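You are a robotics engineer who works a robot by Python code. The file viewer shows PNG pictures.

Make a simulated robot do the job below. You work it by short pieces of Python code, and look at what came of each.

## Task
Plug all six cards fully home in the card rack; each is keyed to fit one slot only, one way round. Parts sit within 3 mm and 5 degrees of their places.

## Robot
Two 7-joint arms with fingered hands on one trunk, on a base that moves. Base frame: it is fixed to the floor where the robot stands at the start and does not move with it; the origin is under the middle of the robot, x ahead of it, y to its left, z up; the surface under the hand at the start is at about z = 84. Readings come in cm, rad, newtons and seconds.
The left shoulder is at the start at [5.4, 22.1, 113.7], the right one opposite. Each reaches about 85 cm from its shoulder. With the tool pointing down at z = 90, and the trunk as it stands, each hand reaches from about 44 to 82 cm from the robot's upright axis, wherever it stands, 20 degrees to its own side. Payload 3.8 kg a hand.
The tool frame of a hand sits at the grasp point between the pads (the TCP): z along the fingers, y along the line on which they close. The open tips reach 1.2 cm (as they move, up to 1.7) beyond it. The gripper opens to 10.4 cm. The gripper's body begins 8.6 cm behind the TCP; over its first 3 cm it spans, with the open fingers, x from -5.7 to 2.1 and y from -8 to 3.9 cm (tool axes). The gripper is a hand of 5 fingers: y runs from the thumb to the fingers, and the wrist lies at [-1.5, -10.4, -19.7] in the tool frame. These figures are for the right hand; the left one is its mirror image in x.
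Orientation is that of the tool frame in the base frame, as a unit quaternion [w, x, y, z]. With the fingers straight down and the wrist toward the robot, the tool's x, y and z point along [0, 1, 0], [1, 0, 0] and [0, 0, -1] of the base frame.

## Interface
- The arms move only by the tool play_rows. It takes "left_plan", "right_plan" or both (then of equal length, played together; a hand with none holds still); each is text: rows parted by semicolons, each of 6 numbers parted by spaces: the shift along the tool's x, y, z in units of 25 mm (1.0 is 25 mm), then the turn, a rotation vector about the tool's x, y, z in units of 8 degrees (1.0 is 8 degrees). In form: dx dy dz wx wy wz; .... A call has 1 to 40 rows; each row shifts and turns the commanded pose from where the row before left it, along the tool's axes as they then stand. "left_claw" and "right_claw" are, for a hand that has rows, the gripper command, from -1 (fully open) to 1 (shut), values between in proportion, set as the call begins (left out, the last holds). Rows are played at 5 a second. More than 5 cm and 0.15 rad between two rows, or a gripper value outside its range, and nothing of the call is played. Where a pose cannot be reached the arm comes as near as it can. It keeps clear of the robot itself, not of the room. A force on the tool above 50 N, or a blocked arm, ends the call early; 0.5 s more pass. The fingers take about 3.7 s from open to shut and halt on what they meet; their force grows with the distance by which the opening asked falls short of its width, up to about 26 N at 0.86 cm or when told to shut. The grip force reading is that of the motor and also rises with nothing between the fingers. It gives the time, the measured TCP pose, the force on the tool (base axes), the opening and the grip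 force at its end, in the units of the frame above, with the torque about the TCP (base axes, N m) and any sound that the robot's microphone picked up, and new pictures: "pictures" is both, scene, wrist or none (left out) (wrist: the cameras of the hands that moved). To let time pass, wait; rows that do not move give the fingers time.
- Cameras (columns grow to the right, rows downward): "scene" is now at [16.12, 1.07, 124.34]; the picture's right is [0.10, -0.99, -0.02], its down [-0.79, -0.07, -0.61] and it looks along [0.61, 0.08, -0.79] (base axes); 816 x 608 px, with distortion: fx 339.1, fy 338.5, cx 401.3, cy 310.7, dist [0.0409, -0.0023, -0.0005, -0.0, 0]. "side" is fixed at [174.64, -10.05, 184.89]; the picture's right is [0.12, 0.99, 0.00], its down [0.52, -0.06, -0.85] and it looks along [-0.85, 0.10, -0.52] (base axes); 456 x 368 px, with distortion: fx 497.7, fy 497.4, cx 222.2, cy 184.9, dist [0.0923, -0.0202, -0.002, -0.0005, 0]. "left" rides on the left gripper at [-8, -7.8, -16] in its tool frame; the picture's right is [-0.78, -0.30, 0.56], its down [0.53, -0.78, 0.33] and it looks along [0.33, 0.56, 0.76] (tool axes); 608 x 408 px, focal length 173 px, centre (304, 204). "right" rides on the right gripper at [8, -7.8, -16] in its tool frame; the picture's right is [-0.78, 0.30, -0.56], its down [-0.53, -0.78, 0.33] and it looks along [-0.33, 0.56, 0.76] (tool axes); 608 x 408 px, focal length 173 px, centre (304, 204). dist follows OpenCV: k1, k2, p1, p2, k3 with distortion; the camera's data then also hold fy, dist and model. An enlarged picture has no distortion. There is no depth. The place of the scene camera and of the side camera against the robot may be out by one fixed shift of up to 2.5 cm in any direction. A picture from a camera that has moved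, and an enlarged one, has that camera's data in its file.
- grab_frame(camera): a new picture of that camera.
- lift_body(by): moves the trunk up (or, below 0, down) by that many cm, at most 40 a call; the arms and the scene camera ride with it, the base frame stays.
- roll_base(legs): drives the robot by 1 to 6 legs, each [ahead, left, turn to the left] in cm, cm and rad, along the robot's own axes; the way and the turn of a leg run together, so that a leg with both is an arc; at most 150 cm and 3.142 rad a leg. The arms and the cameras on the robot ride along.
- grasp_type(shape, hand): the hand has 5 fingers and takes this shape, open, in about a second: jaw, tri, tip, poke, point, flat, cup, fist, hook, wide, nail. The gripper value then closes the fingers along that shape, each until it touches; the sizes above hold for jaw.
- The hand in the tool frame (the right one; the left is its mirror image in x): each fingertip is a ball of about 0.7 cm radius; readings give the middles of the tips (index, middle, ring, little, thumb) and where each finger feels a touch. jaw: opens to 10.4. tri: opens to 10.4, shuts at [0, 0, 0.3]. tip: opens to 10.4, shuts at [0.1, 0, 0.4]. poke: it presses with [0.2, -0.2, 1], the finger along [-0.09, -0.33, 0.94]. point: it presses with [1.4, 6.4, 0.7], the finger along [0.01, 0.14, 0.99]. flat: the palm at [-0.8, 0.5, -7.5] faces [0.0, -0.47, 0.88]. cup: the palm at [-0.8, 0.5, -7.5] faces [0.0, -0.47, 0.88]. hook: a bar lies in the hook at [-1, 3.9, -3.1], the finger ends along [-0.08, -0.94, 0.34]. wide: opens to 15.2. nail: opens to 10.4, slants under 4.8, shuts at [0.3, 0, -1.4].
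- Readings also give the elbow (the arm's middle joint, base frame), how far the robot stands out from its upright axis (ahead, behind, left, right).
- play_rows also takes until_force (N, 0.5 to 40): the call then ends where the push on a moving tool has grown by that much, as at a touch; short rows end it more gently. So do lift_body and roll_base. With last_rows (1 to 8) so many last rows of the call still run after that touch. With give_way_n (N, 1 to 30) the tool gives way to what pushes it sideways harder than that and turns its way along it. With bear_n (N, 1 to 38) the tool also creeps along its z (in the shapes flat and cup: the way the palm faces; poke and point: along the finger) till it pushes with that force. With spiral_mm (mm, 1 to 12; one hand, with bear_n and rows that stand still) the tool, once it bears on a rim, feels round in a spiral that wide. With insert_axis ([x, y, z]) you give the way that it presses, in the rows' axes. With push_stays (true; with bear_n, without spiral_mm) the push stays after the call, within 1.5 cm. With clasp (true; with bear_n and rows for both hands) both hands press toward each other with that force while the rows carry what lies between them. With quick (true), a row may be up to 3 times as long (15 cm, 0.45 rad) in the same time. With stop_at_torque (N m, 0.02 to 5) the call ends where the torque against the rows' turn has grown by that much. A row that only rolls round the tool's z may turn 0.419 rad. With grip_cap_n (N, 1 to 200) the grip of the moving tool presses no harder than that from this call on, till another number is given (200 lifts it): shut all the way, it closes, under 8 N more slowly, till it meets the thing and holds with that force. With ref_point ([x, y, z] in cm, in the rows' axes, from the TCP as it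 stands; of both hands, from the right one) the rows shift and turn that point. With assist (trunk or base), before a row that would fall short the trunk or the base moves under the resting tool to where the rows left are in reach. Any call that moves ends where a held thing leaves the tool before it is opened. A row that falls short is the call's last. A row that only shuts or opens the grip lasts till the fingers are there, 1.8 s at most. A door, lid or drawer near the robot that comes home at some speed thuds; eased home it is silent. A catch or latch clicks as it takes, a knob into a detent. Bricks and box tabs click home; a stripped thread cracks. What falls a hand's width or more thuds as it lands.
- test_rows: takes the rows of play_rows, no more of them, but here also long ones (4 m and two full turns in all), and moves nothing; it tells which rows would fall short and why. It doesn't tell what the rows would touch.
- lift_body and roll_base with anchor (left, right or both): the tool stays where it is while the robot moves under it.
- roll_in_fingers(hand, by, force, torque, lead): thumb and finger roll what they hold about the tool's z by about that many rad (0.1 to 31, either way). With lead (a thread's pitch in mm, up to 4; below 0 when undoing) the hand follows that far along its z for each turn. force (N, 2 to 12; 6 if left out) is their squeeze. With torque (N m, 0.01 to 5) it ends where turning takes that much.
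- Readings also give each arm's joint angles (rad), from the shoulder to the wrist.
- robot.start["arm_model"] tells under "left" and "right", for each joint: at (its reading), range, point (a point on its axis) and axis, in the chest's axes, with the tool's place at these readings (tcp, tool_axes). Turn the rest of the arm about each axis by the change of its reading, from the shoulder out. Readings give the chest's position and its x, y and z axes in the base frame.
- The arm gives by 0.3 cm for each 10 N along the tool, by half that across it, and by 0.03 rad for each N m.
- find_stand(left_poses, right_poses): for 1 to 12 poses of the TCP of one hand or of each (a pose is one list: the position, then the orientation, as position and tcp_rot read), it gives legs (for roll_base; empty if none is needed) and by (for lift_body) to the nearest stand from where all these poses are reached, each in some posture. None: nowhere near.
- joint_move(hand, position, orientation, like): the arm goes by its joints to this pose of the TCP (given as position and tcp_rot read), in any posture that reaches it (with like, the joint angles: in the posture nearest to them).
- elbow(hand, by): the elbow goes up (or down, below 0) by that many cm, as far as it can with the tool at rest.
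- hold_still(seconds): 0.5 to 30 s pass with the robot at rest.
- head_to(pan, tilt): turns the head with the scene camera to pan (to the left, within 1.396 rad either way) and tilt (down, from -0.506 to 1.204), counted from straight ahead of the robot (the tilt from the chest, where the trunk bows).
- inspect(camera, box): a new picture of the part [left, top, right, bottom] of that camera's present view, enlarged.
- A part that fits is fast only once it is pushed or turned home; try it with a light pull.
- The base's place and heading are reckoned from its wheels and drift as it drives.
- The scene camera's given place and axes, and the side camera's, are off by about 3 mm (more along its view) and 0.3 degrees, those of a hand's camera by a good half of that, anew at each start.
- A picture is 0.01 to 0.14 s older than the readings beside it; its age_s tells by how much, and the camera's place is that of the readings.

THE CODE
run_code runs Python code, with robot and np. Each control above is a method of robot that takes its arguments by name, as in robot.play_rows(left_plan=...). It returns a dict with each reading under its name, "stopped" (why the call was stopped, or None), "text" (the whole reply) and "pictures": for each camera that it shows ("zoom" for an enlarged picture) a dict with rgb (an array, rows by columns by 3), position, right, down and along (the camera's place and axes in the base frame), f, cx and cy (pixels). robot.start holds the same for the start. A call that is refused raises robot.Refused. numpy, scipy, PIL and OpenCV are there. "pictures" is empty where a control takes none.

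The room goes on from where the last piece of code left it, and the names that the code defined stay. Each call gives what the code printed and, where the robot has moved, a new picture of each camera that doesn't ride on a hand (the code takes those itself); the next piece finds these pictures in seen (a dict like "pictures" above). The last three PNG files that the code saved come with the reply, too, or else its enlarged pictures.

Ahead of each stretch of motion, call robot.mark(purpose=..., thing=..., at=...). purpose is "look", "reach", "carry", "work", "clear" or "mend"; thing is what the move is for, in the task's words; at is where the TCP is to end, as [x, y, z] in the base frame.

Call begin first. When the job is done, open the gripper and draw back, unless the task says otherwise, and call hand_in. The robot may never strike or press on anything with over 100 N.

Request:
begin()

```text
The code runs in /workdir/runs/start0.
t: 0.0
left_position: [47.91, 35.97, 120.34]
left_tcp_rot: [-0.001, 0.708, 0.706, 0.0]
left_contact_force: [0.0, 0.5, 0.3]
left_ft_torque: [-0.04, -0.01, 0.02]
left_gripper_width: 10.37
left_finger_force: 0.0
left_shape: jaw
left_fingertips: [[-0.6, 5.83, 0.32], [1.12, 5.9, 0.45], [2.92, 6.0, -0.01], [4.24, 5.68, -1.87], [-0.03, -5.88, 0.22]]
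left_joint angles: [1.473, 1.004, -0.356, 1.751, 1.175, -2.011, 0.379]
left_elbow: [22.1, 46.16, 112.32]
right_position: [48.98, -7.6, 111.03]
right_tcp_rot: [-0.001, 0.708, 0.707, 0.0]
right_contact_force: [-0.1, -0.2, 0.2]
right_ft_torque: [-0.02, -0.01, 0.01]
right_gripper_width: 10.37
right_finger_force: 0.0
right_shape: jaw
right_fingertips: [[0.65, 5.79, 0.36], [-1.03, 5.88, 0.42], [-2.79, 5.91, -0.01], [-4.27, 5.73, -1.9], [-0.03, -5.85, 0.19]]
right_joint angles: [1.723, 0.616, -1.047, 1.963, -2.019, 1.852, -1.998]
right_elbow: [30.4, -36.98, 115.12]
trunk travel left (down, up): [-21.6, 24.0]
robot x, y, heading: [0.0, -0.02, -0.0]
stands out: [56.5, 31.6, 53.8, 44.1]
chest position: [1.38, -0.02, 114.3]
chest axes: [[0.9884, 0.0, -0.152], [0.0, 1.0, -0.0001], [0.152, 0.0001, 0.9884]]
head pan, tilt: [0.106, 0.761]
at 0 s; pictures: scene, side
```

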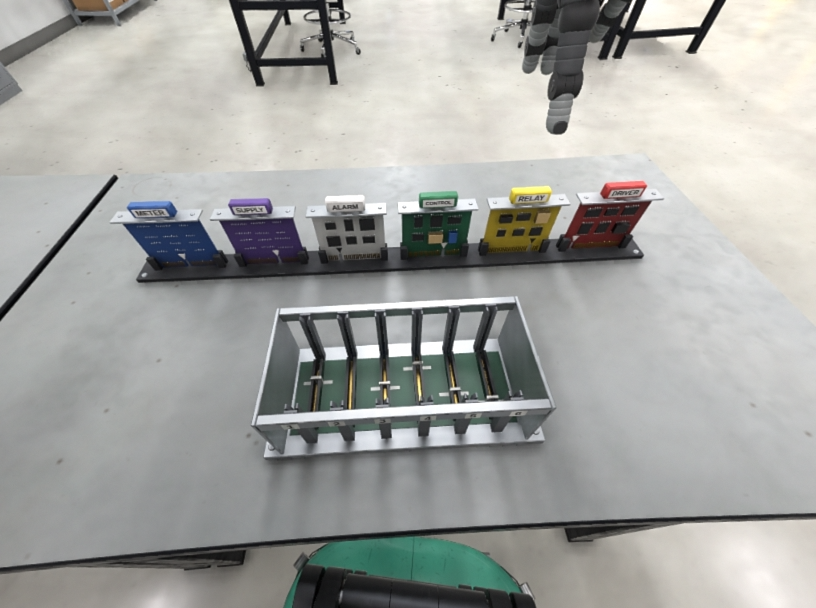

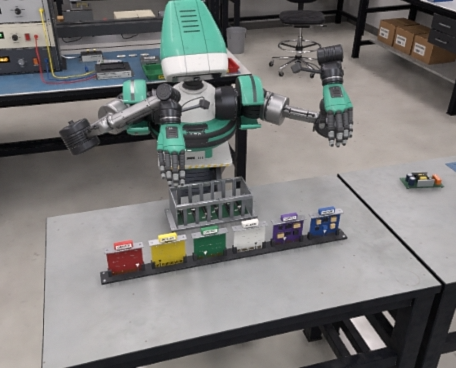

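```python
from PIL import Image
import cv2, json
print(robot.start.keys())
for k,v in robot.start['pictures'].items():
    print(k,{a:b for a,b in v.items() if a!='rgb'})
def zoom(cam,box,name):
    r=robot.inspect(camera=cam,box=box)
    p=r['pictures']['zoom']
    Image.fromarray(p['rgb']).save(name+'.png')
    print(name,p['rgb'].shape,{a:b for a,b in p.items() if a!='rgb'})
    return p
zr=zoom('scene',[240,280,570,470],'rack')
zl=zoom('scene',[100,180,400,290],'cardsL')
zrr=zoom('scene',[380,165,680,280],'cardsR')
print(robot.start['arm_model'])
```

```text
dict_keys(['stopped', 'text', 't', 'left_position', 'left_tcp_rot', 'left_contact_force', 'left_ft_torque', 'left_gripper_width', 'left_finger_force', 'left_shape', 'left_fingertips', 'left_joint angles', 'left_elbow', 'right_position', 'right_tcp_rot', 'right_contact_force', 'right_ft_torque', 'right_gripper_width', 'right_finger_force', 'right_shape', 'right_fingertips', 'right_joint angles', 'right_elbow', 'trunk travel left (down, up)', 'robot x, y, heading', 'stands out', 'chest position', 'chest axes', 'head pan, tilt', 'pictures', 'arm_model'])
scene {'position': array([ 16.12,   1.07, 124.34]), 'right': array([ 0.1043, -0.9944, -0.016 ]), 'down': array([-0.7882, -0.0728, -0.611 ]), 'along': array([ 0.6065,  0.0763, -0.7914]), 'f': 339.1, 'cx': 401.3, 'cy': 310.7, 'fy': 338.5, 'dist': array([ 0.0409, -0.0023, -0.0005, -0.    ,  0.    ]), 'model': 'radial', 'age_s': 0.023}
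right {'position': array([ 41.17,   0.39, 127.17]), 'right': array([ 0.2971, -0.7758,  0.5567]), 'down': array([-0.7759, -0.5358, -0.3328]), 'along': array([ 0.5564, -0.3332, -0.7611]), 'f': 172.6, 'cx': 304.0, 'cy': 204.0, 'age_s': 0.037}
left {'position': array([ 40.23,  28.06, 136.34]), 'right': array([-0.2962, -0.7755, -0.5576]), 'down': array([-0.7761,  0.5357, -0.3328]), 'along': array([ 0.5568,  0.3341, -0.7605]), 'f': 172.6, 'cx': 304.0, 'cy': 204.0, 'age_s': 0.024}
side {'position': array([174.64, -10.05, 184.89]), 'right': array([0.1206, 0.9927, 0.    ]), 'down': array([ 0.5179, -0.0629, -0.8531]), 'along': array([-0.8469,  0.1029, -0.5217]), 'f': 497.7, 'cx': 222.2, 'cy': 184.9, 'fy': 497.4, 'dist': array([ 0.0923, -0.0202, -0.002 , -0.0005,  0.    ]), 'model': 'radial', 'age_s': 0.071}
rack (606, 816, 3) {'position': array([ 16.12,   1.07, 124.34]), 'right': array([ 0.1043, -0.9944, -0.016 ]), 'down': array([-0.7882, -0.0728, -0.611 ]), 'along': array([ 0.6065,  0.0763, -0.7914]), 'f': 846.8, 'cx': 398.8, 'cy': 143.4, 'age_s': 0.023}
cardsL (606, 816, 3) {'position': array([ 16.12,   1.07, 124.34]), 'right': array([ 0.1043, -0.9944, -0.016 ]), 'down': array([-0.7882, -0.0728, -0.611 ]), 'along': array([ 0.6065,  0.0763, -0.7914]), 'f': 949.5, 'cx': 819.5, 'cy': 512.8, 'age_s': 0.023}
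cardsR (606, 816, 3) {'position': array([ 16.12,   1.07, 124.34]), 'right': array([ 0.1043, -0.9944, -0.016 ]), 'down': array([-0.7882, -0.0728, -0.611 ]), 'along': array([ 0.6065,  0.0763, -0.7914]), 'f': 944.3, 'cx': 59.3, 'cy': 545.8, 'age_s': 0.023}
{'left': {'at': [1.47341, 1.00339, -0.35675, 1.75074, 1.1753, -2.0101, 0.37909], 'range': [[-1.15192, 2.96706], [-0.40143, 2.56563], [-2.56563, 2.56563], [0.03491, 2.51327], [-2.86234, 2.86234], [-2.00713, 2.00713], [-3.00197, 3.00197]], 'point': [[3.97, 15.2, 0.02], [3.97, 22.1, 0.02], [8.65, 29.49, -0.43], [20.72, 46.17, 1.18], [25.44, 45.01, 10.94], [31.73, 37.52, 30.98], [35.67, 37.52, 27.14]], 'axis': [[0.0, -1.0, -0.0001], [0.097, -0.0001, 0.9953], [-0.5349, -0.8433, 0.0521], [0.7526, -0.5035, -0.4242], [-0.2821, 0.3356, -0.8988], [-0.2591, -0.9287, -0.2655], [-0.7161, 0.0002, 0.698]], 'slides': [False, False, False, False, False, False, False], 'tcp': [45.05, 36.02, 13.07], 'tool_axes': [[0.0009, 1.0, 0.0006], [0.9884, -0.001, 0.1519], [0.1519, 0.0004, -0.9884]]}, 'right': {'at': [1.72247, 0.6168, -1.04772, 1.96297, -2.01952, 1.85179, -1.99875], 'range': [[-1.15192, 2.96706], [-0.40143, 2.56563], [-2.56563, 2.56563], [0.03491, 2.51327], [-2.86234, 2.86234], [-2.00713, 2.00713], [-3.00197, 3.00197]], 'point': [[3.97, -15.22, 0.02], [3.97, -22.12, 0.02], [11.03, -27.19, 1.1], [28.75, -36.92, 5.31], [32.27, -28.53, 11.32], [34.04, -9.03, 22.01], [37.98, -9.03, 18.17]], 'axis': [[0.0, -1.0, -0.0001], [0.1514, 0.0001, -0.9885], [0.8063, -0.5784, 0.1235], [-0.4168, -0.4075, 0.8125], [0.0797, 0.8741, 0.4793], [-0.635, 0.4151, -0.6515], [0.7162, 0.0002, -0.6979]], 'slides': [False, False, False, False, False, False, False], 'tcp': [47.36, -7.53, 4.1], 'tool_axes': [[-0.0001, 1.0, 0.0002], [0.9884, 0.0001, 0.1519], [0.1519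, 0.0002, -0.9884]]}}
at 0 s; pictures: rack.png, cardsL.png, cardsR.png
```

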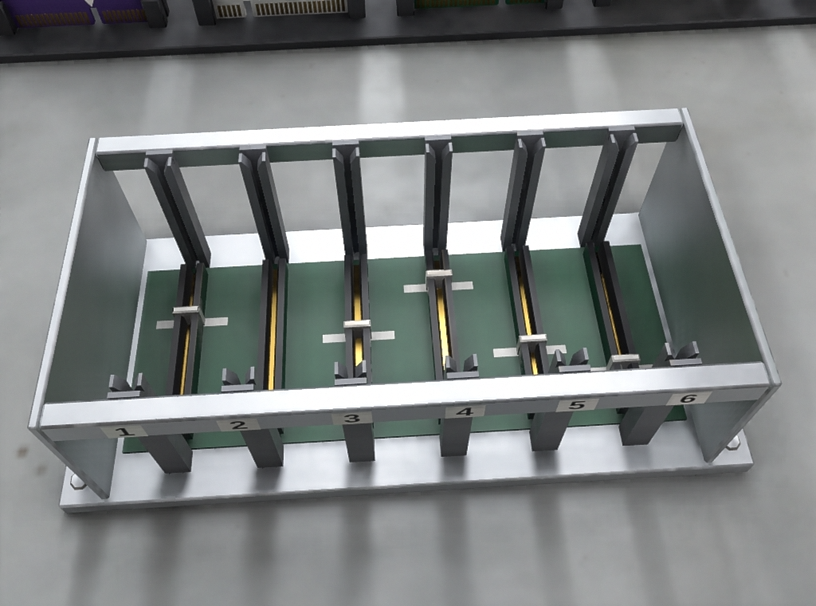

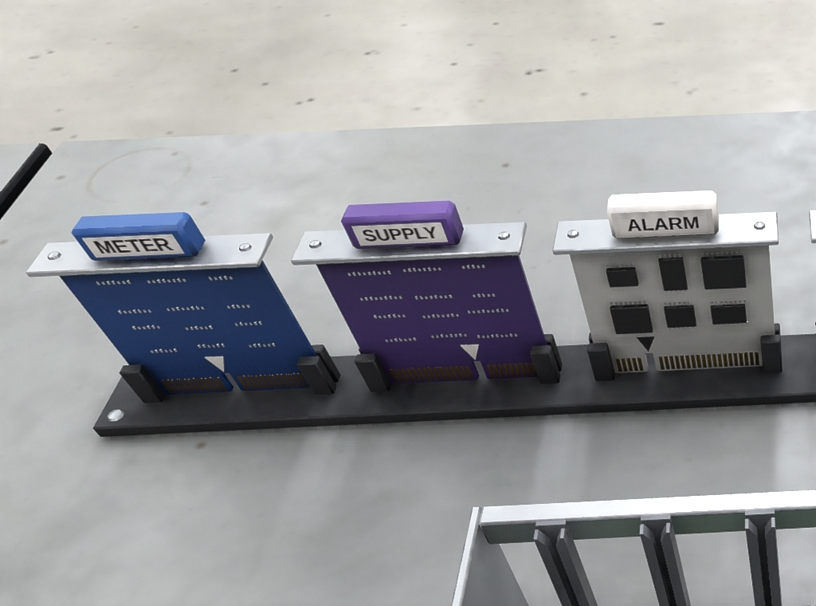

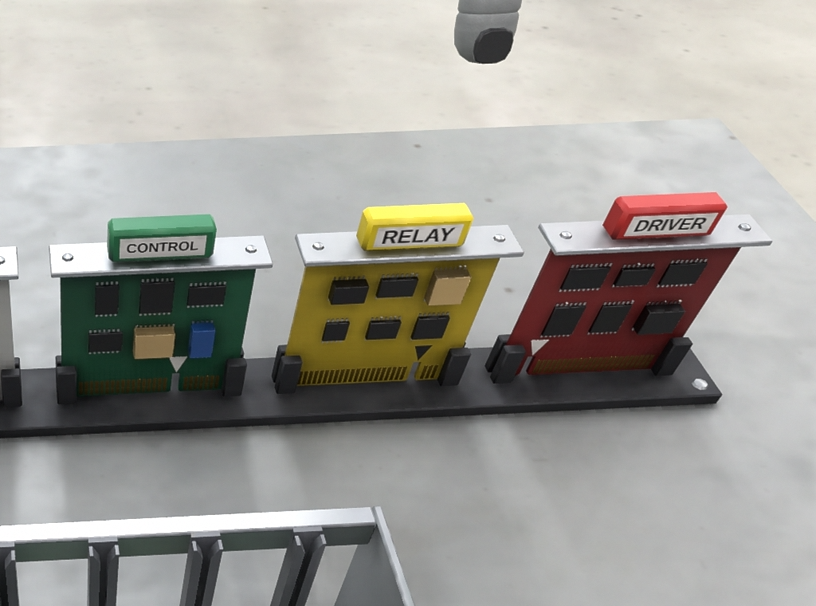

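```python
for c in ['right','left']:
    r=robot.grab_frame(camera=c)
    p=r['pictures'][c]
    Image.fromarray(p['rgb']).resize((1216,816),Image.LANCZOS).save(c+'0.png')
zs=zoom('side',[90,160,360,300],'side0')
```

```text
side0 (373, 456, 3) {'position': array([174.64, -10.05, 184.89]), 'right': array([0.1206, 0.9927, 0.    ]), 'down': array([ 0.5179, -0.0629, -0.8531]), 'along': array([-0.8469,  0.1029, -0.5217]), 'f': 846.4, 'cx': 223.2, 'cy': 109.8, 'age_s': 0.071}
at 0 s; pictures: right0.png, left0.png, side0.png
```

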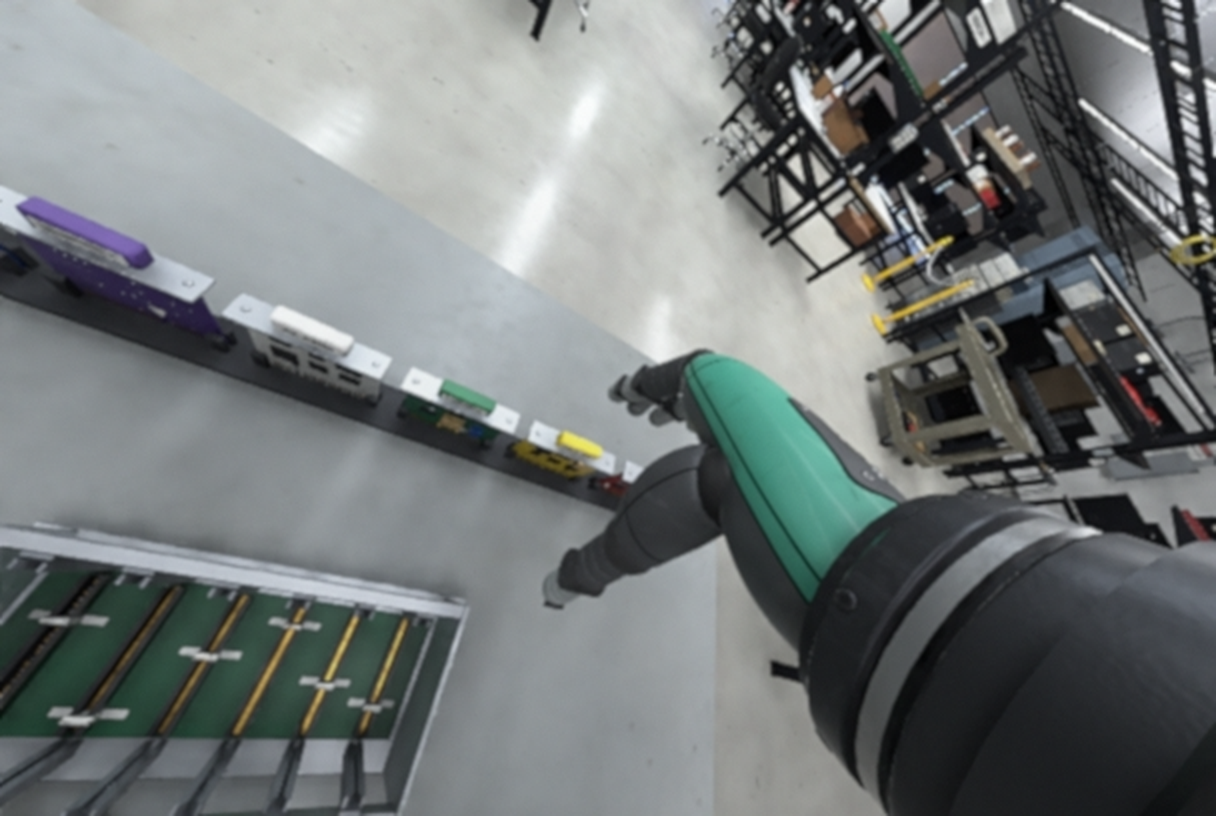

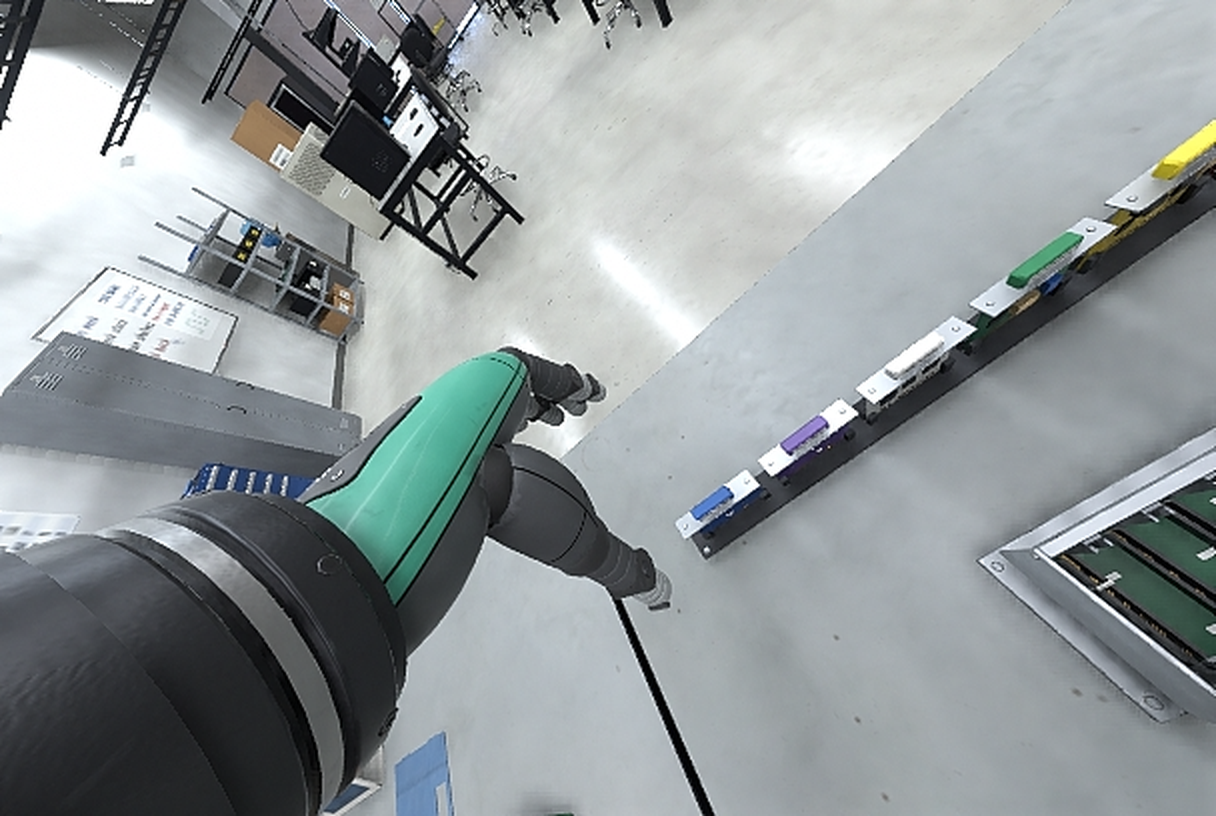

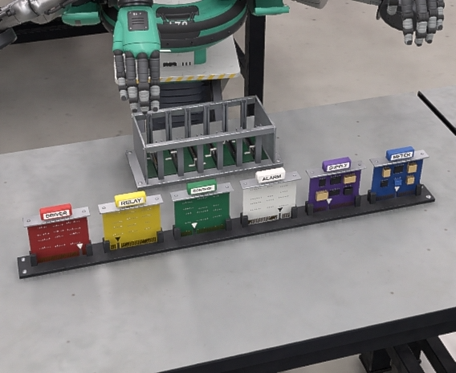

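```python
Z={}
Z['r_rack']=zoom('right',[0,245,245,408],'r_rack')
Z['r_rackL']=zoom('right',[0,270,150,390],'r_rackL')
Z['r_rackR']=zoom('right',[100,280,245,400],'r_rackR')
```

```text
r_rack (408, 608, 3) {'position': array([ 41.17,   0.39, 127.17]), 'right': array([ 0.2971, -0.7758,  0.5567]), 'down': array([-0.7759, -0.5358, -0.3328]), 'along': array([ 0.5564, -0.3332, -0.7611]), 'f': 428.3, 'cx': 754.4, 'cy': -98.3, 'age_s': 0.037}
r_rackL (408, 608, 3) {'position': array([ 41.17,   0.39, 127.17]), 'right': array([ 0.2971, -0.7758,  0.5567]), 'down': array([-0.7759, -0.5358, -0.3328]), 'along': array([ 0.5564, -0.3332, -0.7611]), 'f': 586.9, 'cx': 1033.6, 'cy': -224.4, 'age_s': 0.037}
r_rackR (408, 608, 3) {'position': array([ 41.17,   0.39, 127.17]), 'right': array([ 0.2971, -0.7758,  0.5567]), 'down': array([-0.7759, -0.5358, -0.3328]), 'along': array([ 0.5564, -0.3332, -0.7611]), 'f': 586.9, 'cx': 751.1, 'cy': -258.4, 'age_s': 0.037}
at 0 s; pictures: r_rack.png, r_rackL.png, r_rackR.png
```

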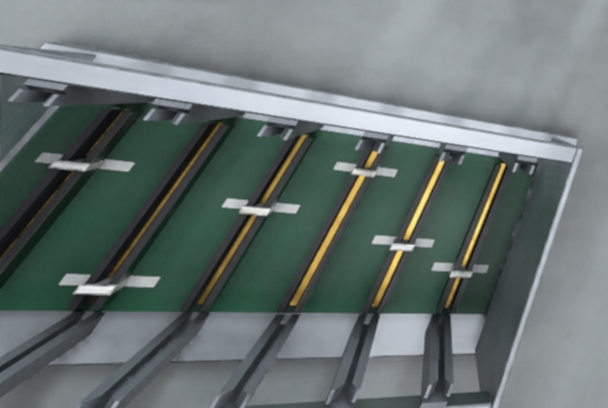

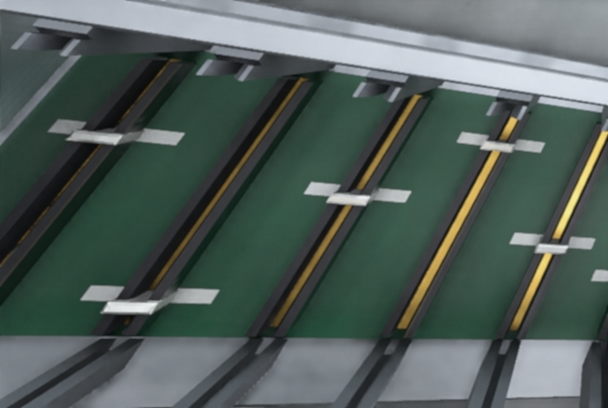

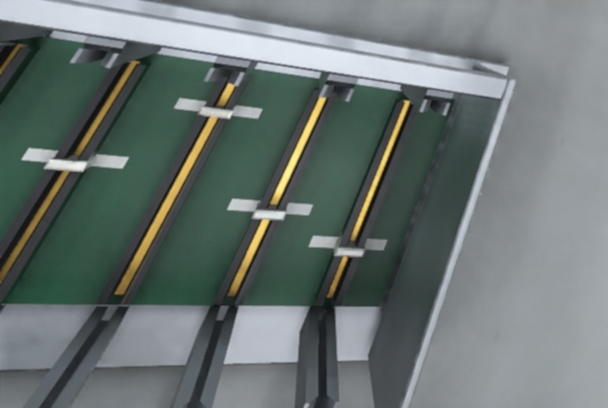

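```python
Z['s_rack']=zr; Z['s_cardsL']=zl; Z['s_cardsR']=zrr; Z['side0']=zs
Z['s_rackL']=zoom('scene',[240,295,410,465],'s_rackL')
Z['s_rackR']=zoom('scene',[400,285,570,455],'s_rackR')
Z['l_rack']=zoom('left',[470,200,608,370],'l_rack')
```

```text
s_rackL (606, 816, 3) {'position': array([ 16.12,   1.07, 124.34]), 'right': array([ 0.1043, -0.9944, -0.016 ]), 'down': array([-0.7882, -0.0728, -0.611 ]), 'along': array([ 0.6065,  0.0763, -0.7914]), 'f': 1214.5, 'cx': 678.6, 'cy': 56.2, 'age_s': 0.023}
s_rackR (606, 816, 3) {'position': array([ 16.12,   1.07, 124.34]), 'right': array([ 0.1043, -0.9944, -0.016 ]), 'down': array([-0.7882, -0.0728, -0.611 ]), 'along': array([ 0.6065,  0.0763, -0.7914]), 'f': 1213.4, 'cx': 111.4, 'cy': 91.9, 'age_s': 0.023}
l_rack (408, 608, 3) {'position': array([ 40.23,  28.06, 136.34]), 'right': array([-0.2962, -0.7755, -0.5576]), 'down': array([-0.7761,  0.5357, -0.3328]), 'along': array([ 0.5568,  0.3341, -0.7605]), 'f': 414.3, 'cx': -121.6, 'cy': 9.6, 'age_s': 0.024}
at 0 s; pictures: s_rackL.png, s_rackR.png, l_rack.png
```

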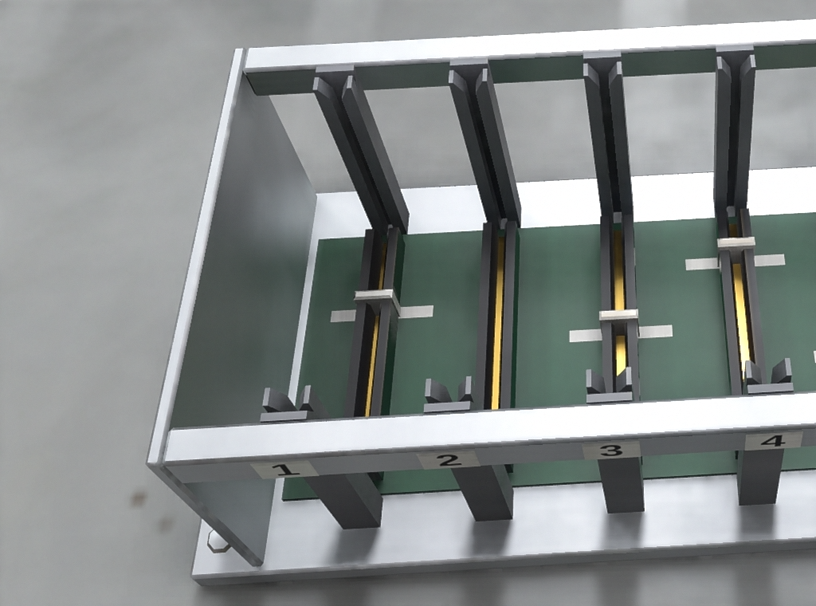

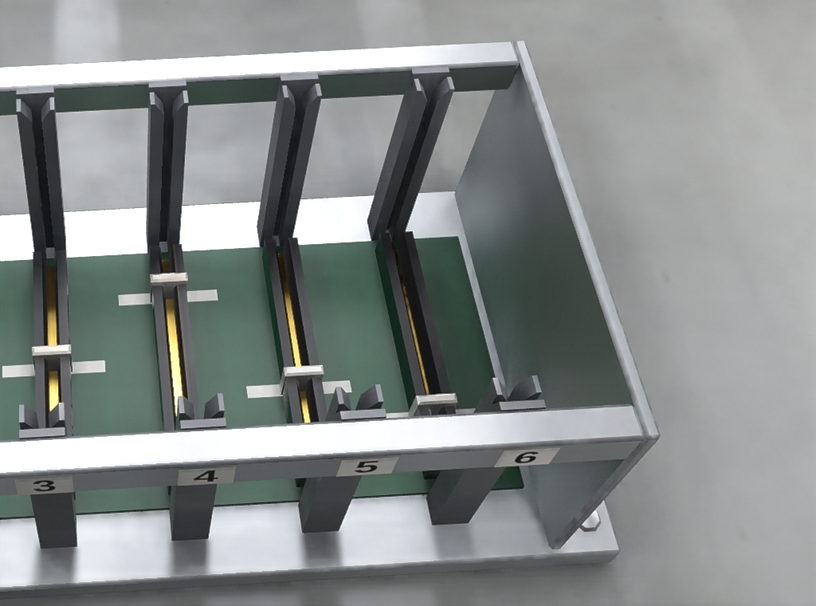

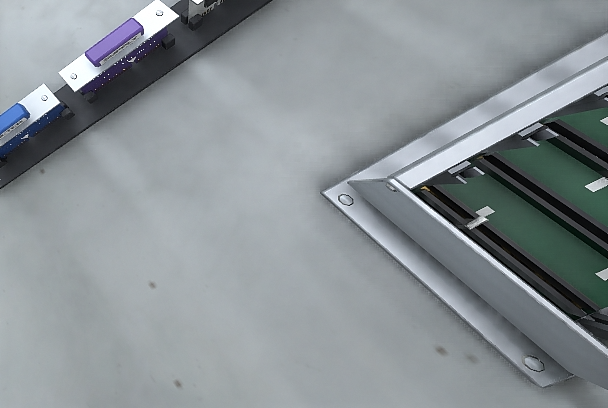

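```python
Z['s_c12']=zoom('scene',[105,180,315,295],'s_c12')
Z['s_c34']=zoom('scene',[295,175,485,285],'s_c34')
Z['s_c56']=zoom('scene',[470,165,670,280],'s_c56')
```

```text
s_c12 (606, 816, 3) {'position': array([ 16.12,   1.07, 124.34]), 'right': array([ 0.1043, -0.9944, -0.016 ]), 'down': array([-0.7882, -0.0728, -0.611 ]), 'along': array([ 0.6065,  0.0763, -0.7914]), 'f': 1366.2, 'cx': 1160.5, 'cy': 594.6, 'age_s': 0.023}
s_c34 (606, 816, 3) {'position': array([ 16.12,   1.07, 124.34]), 'right': array([ 0.1043, -0.9944, -0.016 ]), 'down': array([-0.7882, -0.0728, -0.611 ]), 'along': array([ 0.6065,  0.0763, -0.7914]), 'f': 1461.9, 'cx': 456.0, 'cy': 648.8, 'age_s': 0.023}
s_c56 (606, 816, 3) {'position': array([ 16.12,   1.07, 124.34]), 'right': array([ 0.1043, -0.9944, -0.016 ]), 'down': array([-0.7882, -0.0728, -0.611 ]), 'along': array([ 0.6065,  0.0763, -0.7914]), 'f': 1424.0, 'cx': -285.9, 'cy': 669.0, 'age_s': 0.023}
at 0 s; pictures: s_c12.png, s_c34.png, s_c56.png
```

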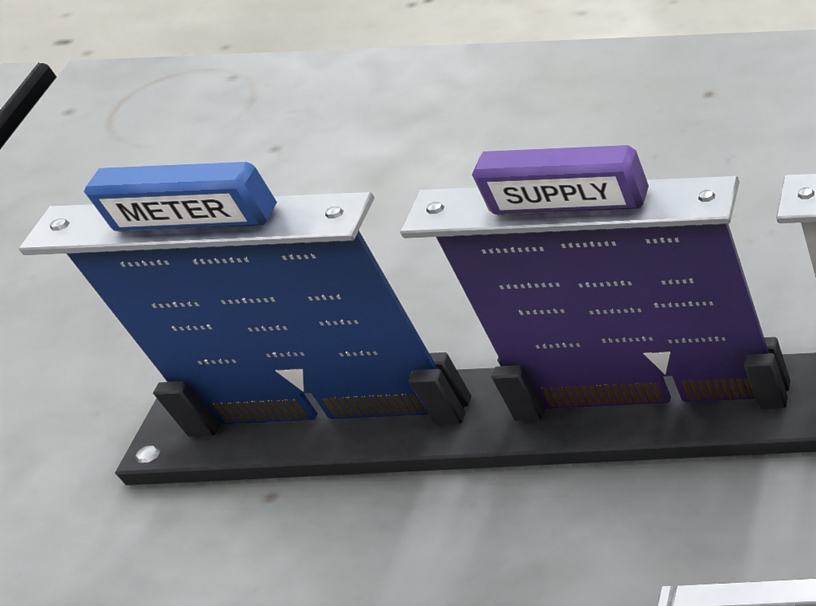

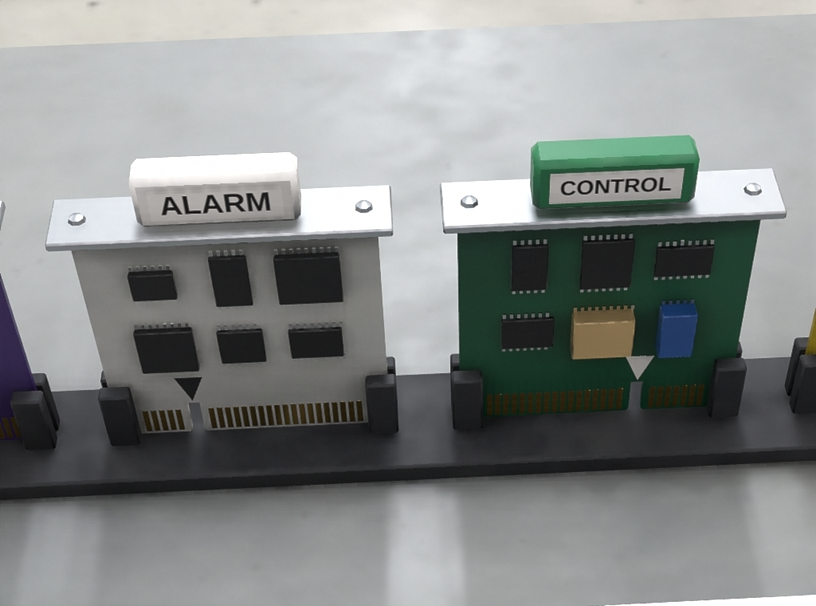

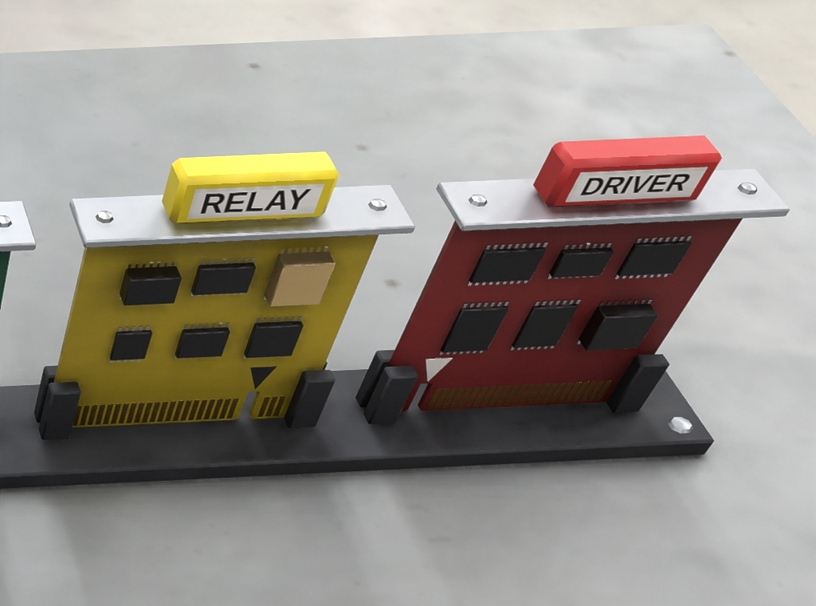

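```python
def zoom(cam,box,name,up=1):
    r=robot.inspect(camera=cam,box=box)
    p=r['pictures']['zoom']
    if up!=1:
        p=dict(p); h,w=p['rgb'].shape[:2]
        p['rgb']=np.array(Image.fromarray(p['rgb']).resize((w*up,h*up),Image.LANCZOS))
        p['f']*=up; p['cx']*=up; p['cy']*=up
    Image.fromarray(p['rgb']).save(name+'.png')
    Z[name]=p
    return p
zoom('left',[330,185,450,285],'l_c12',2)
zoom('left',[420,100,570,220],'l_c34',2)
zoom('right',[0,85,200,210],'r_c23',2)
```

```text
at 0 s; pictures: l_c12.png, l_c34.png, r_c23.png
```

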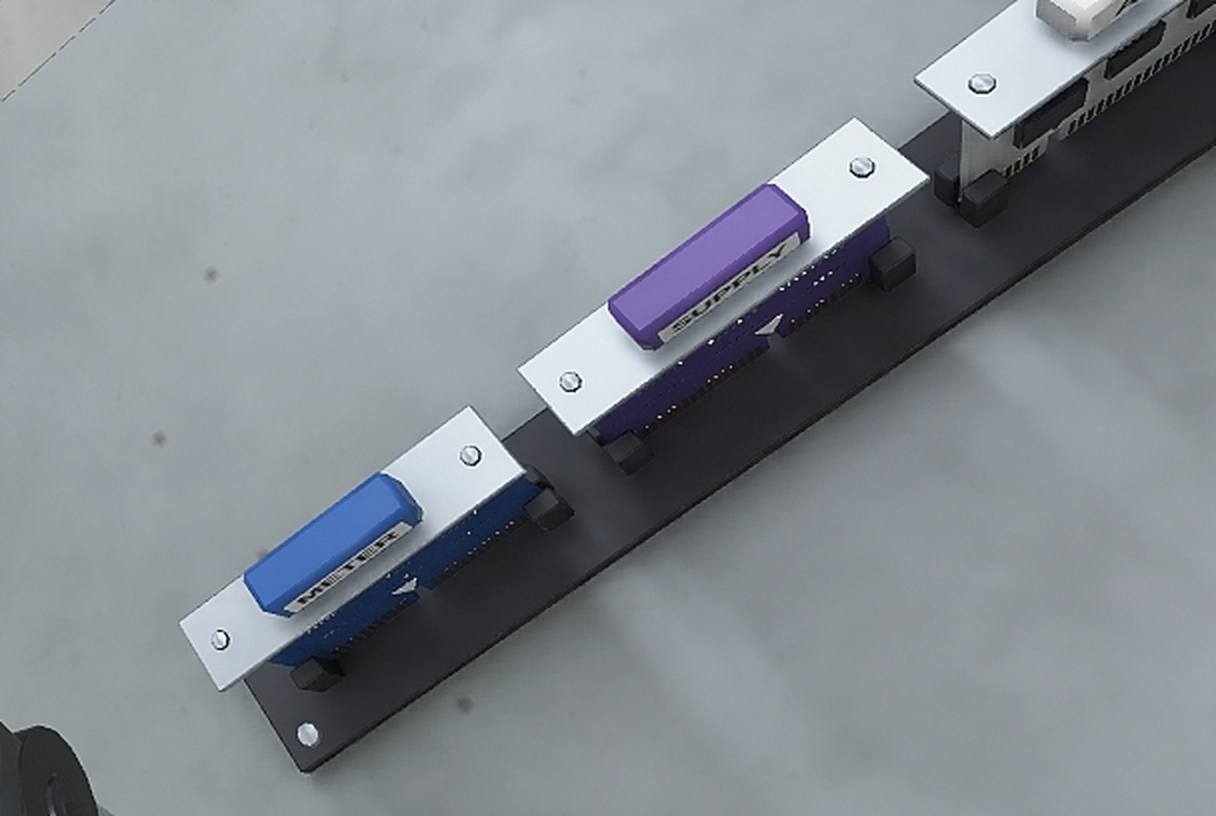

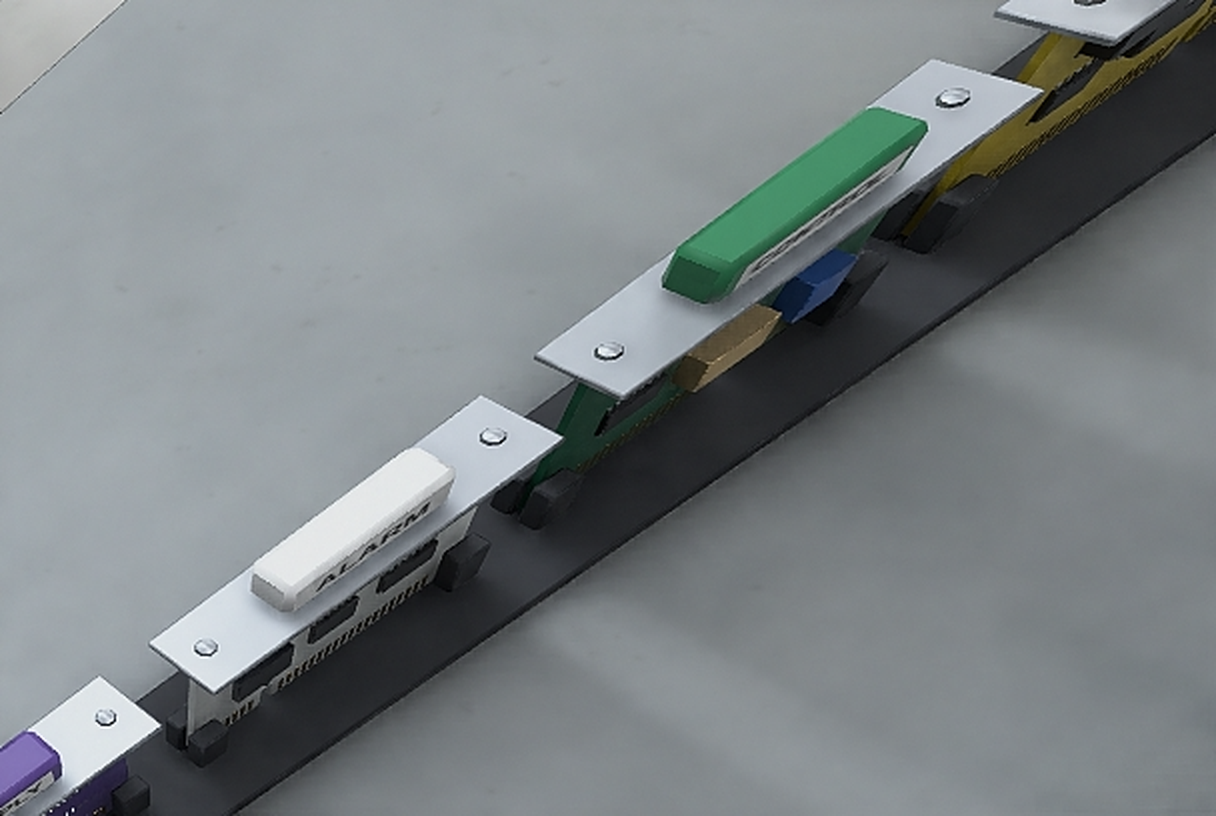

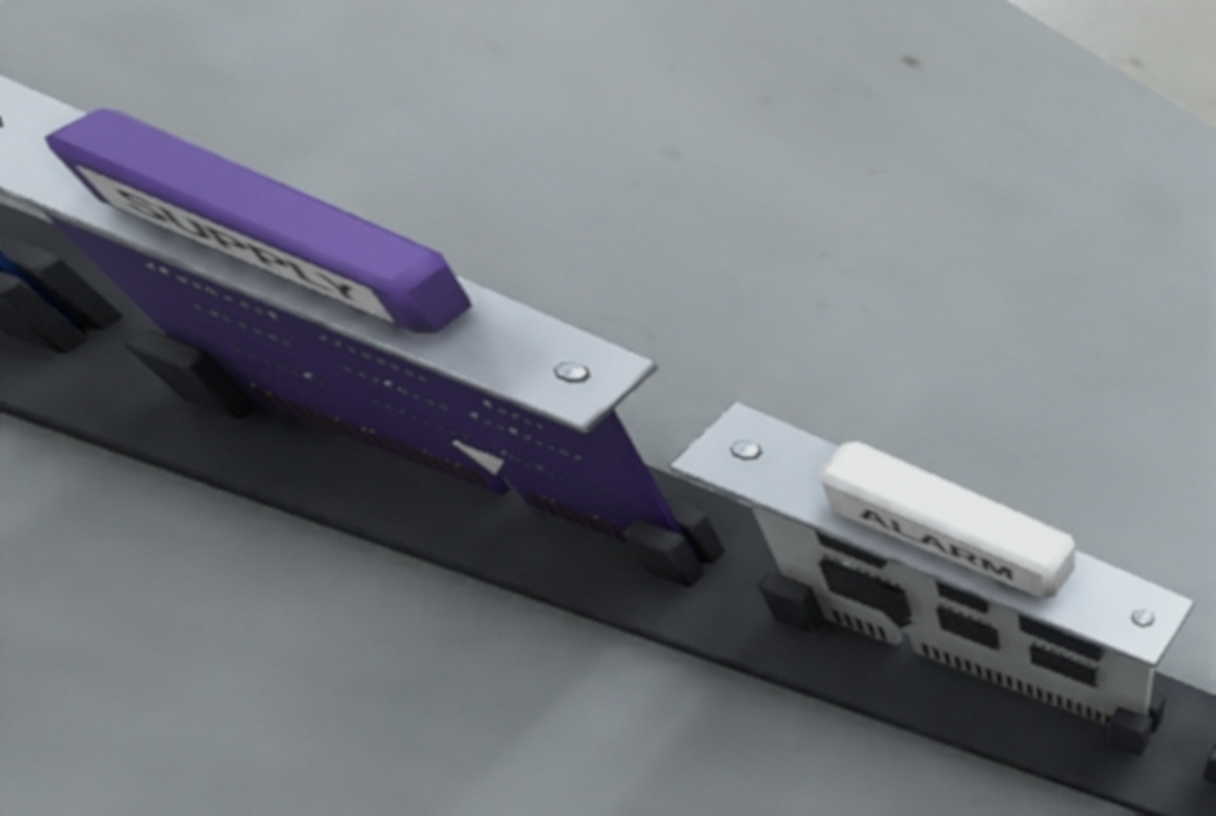

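```python
zoom('right',[190,170,330,265],'r_c456',2)
zoom('scene',[480,0,660,140],'s_hand')
zoom('side',[95,215,235,295],'d_c456',2)
```

```text
at 0 s; pictures: r_c456.png, s_hand.png, d_c456.png
```

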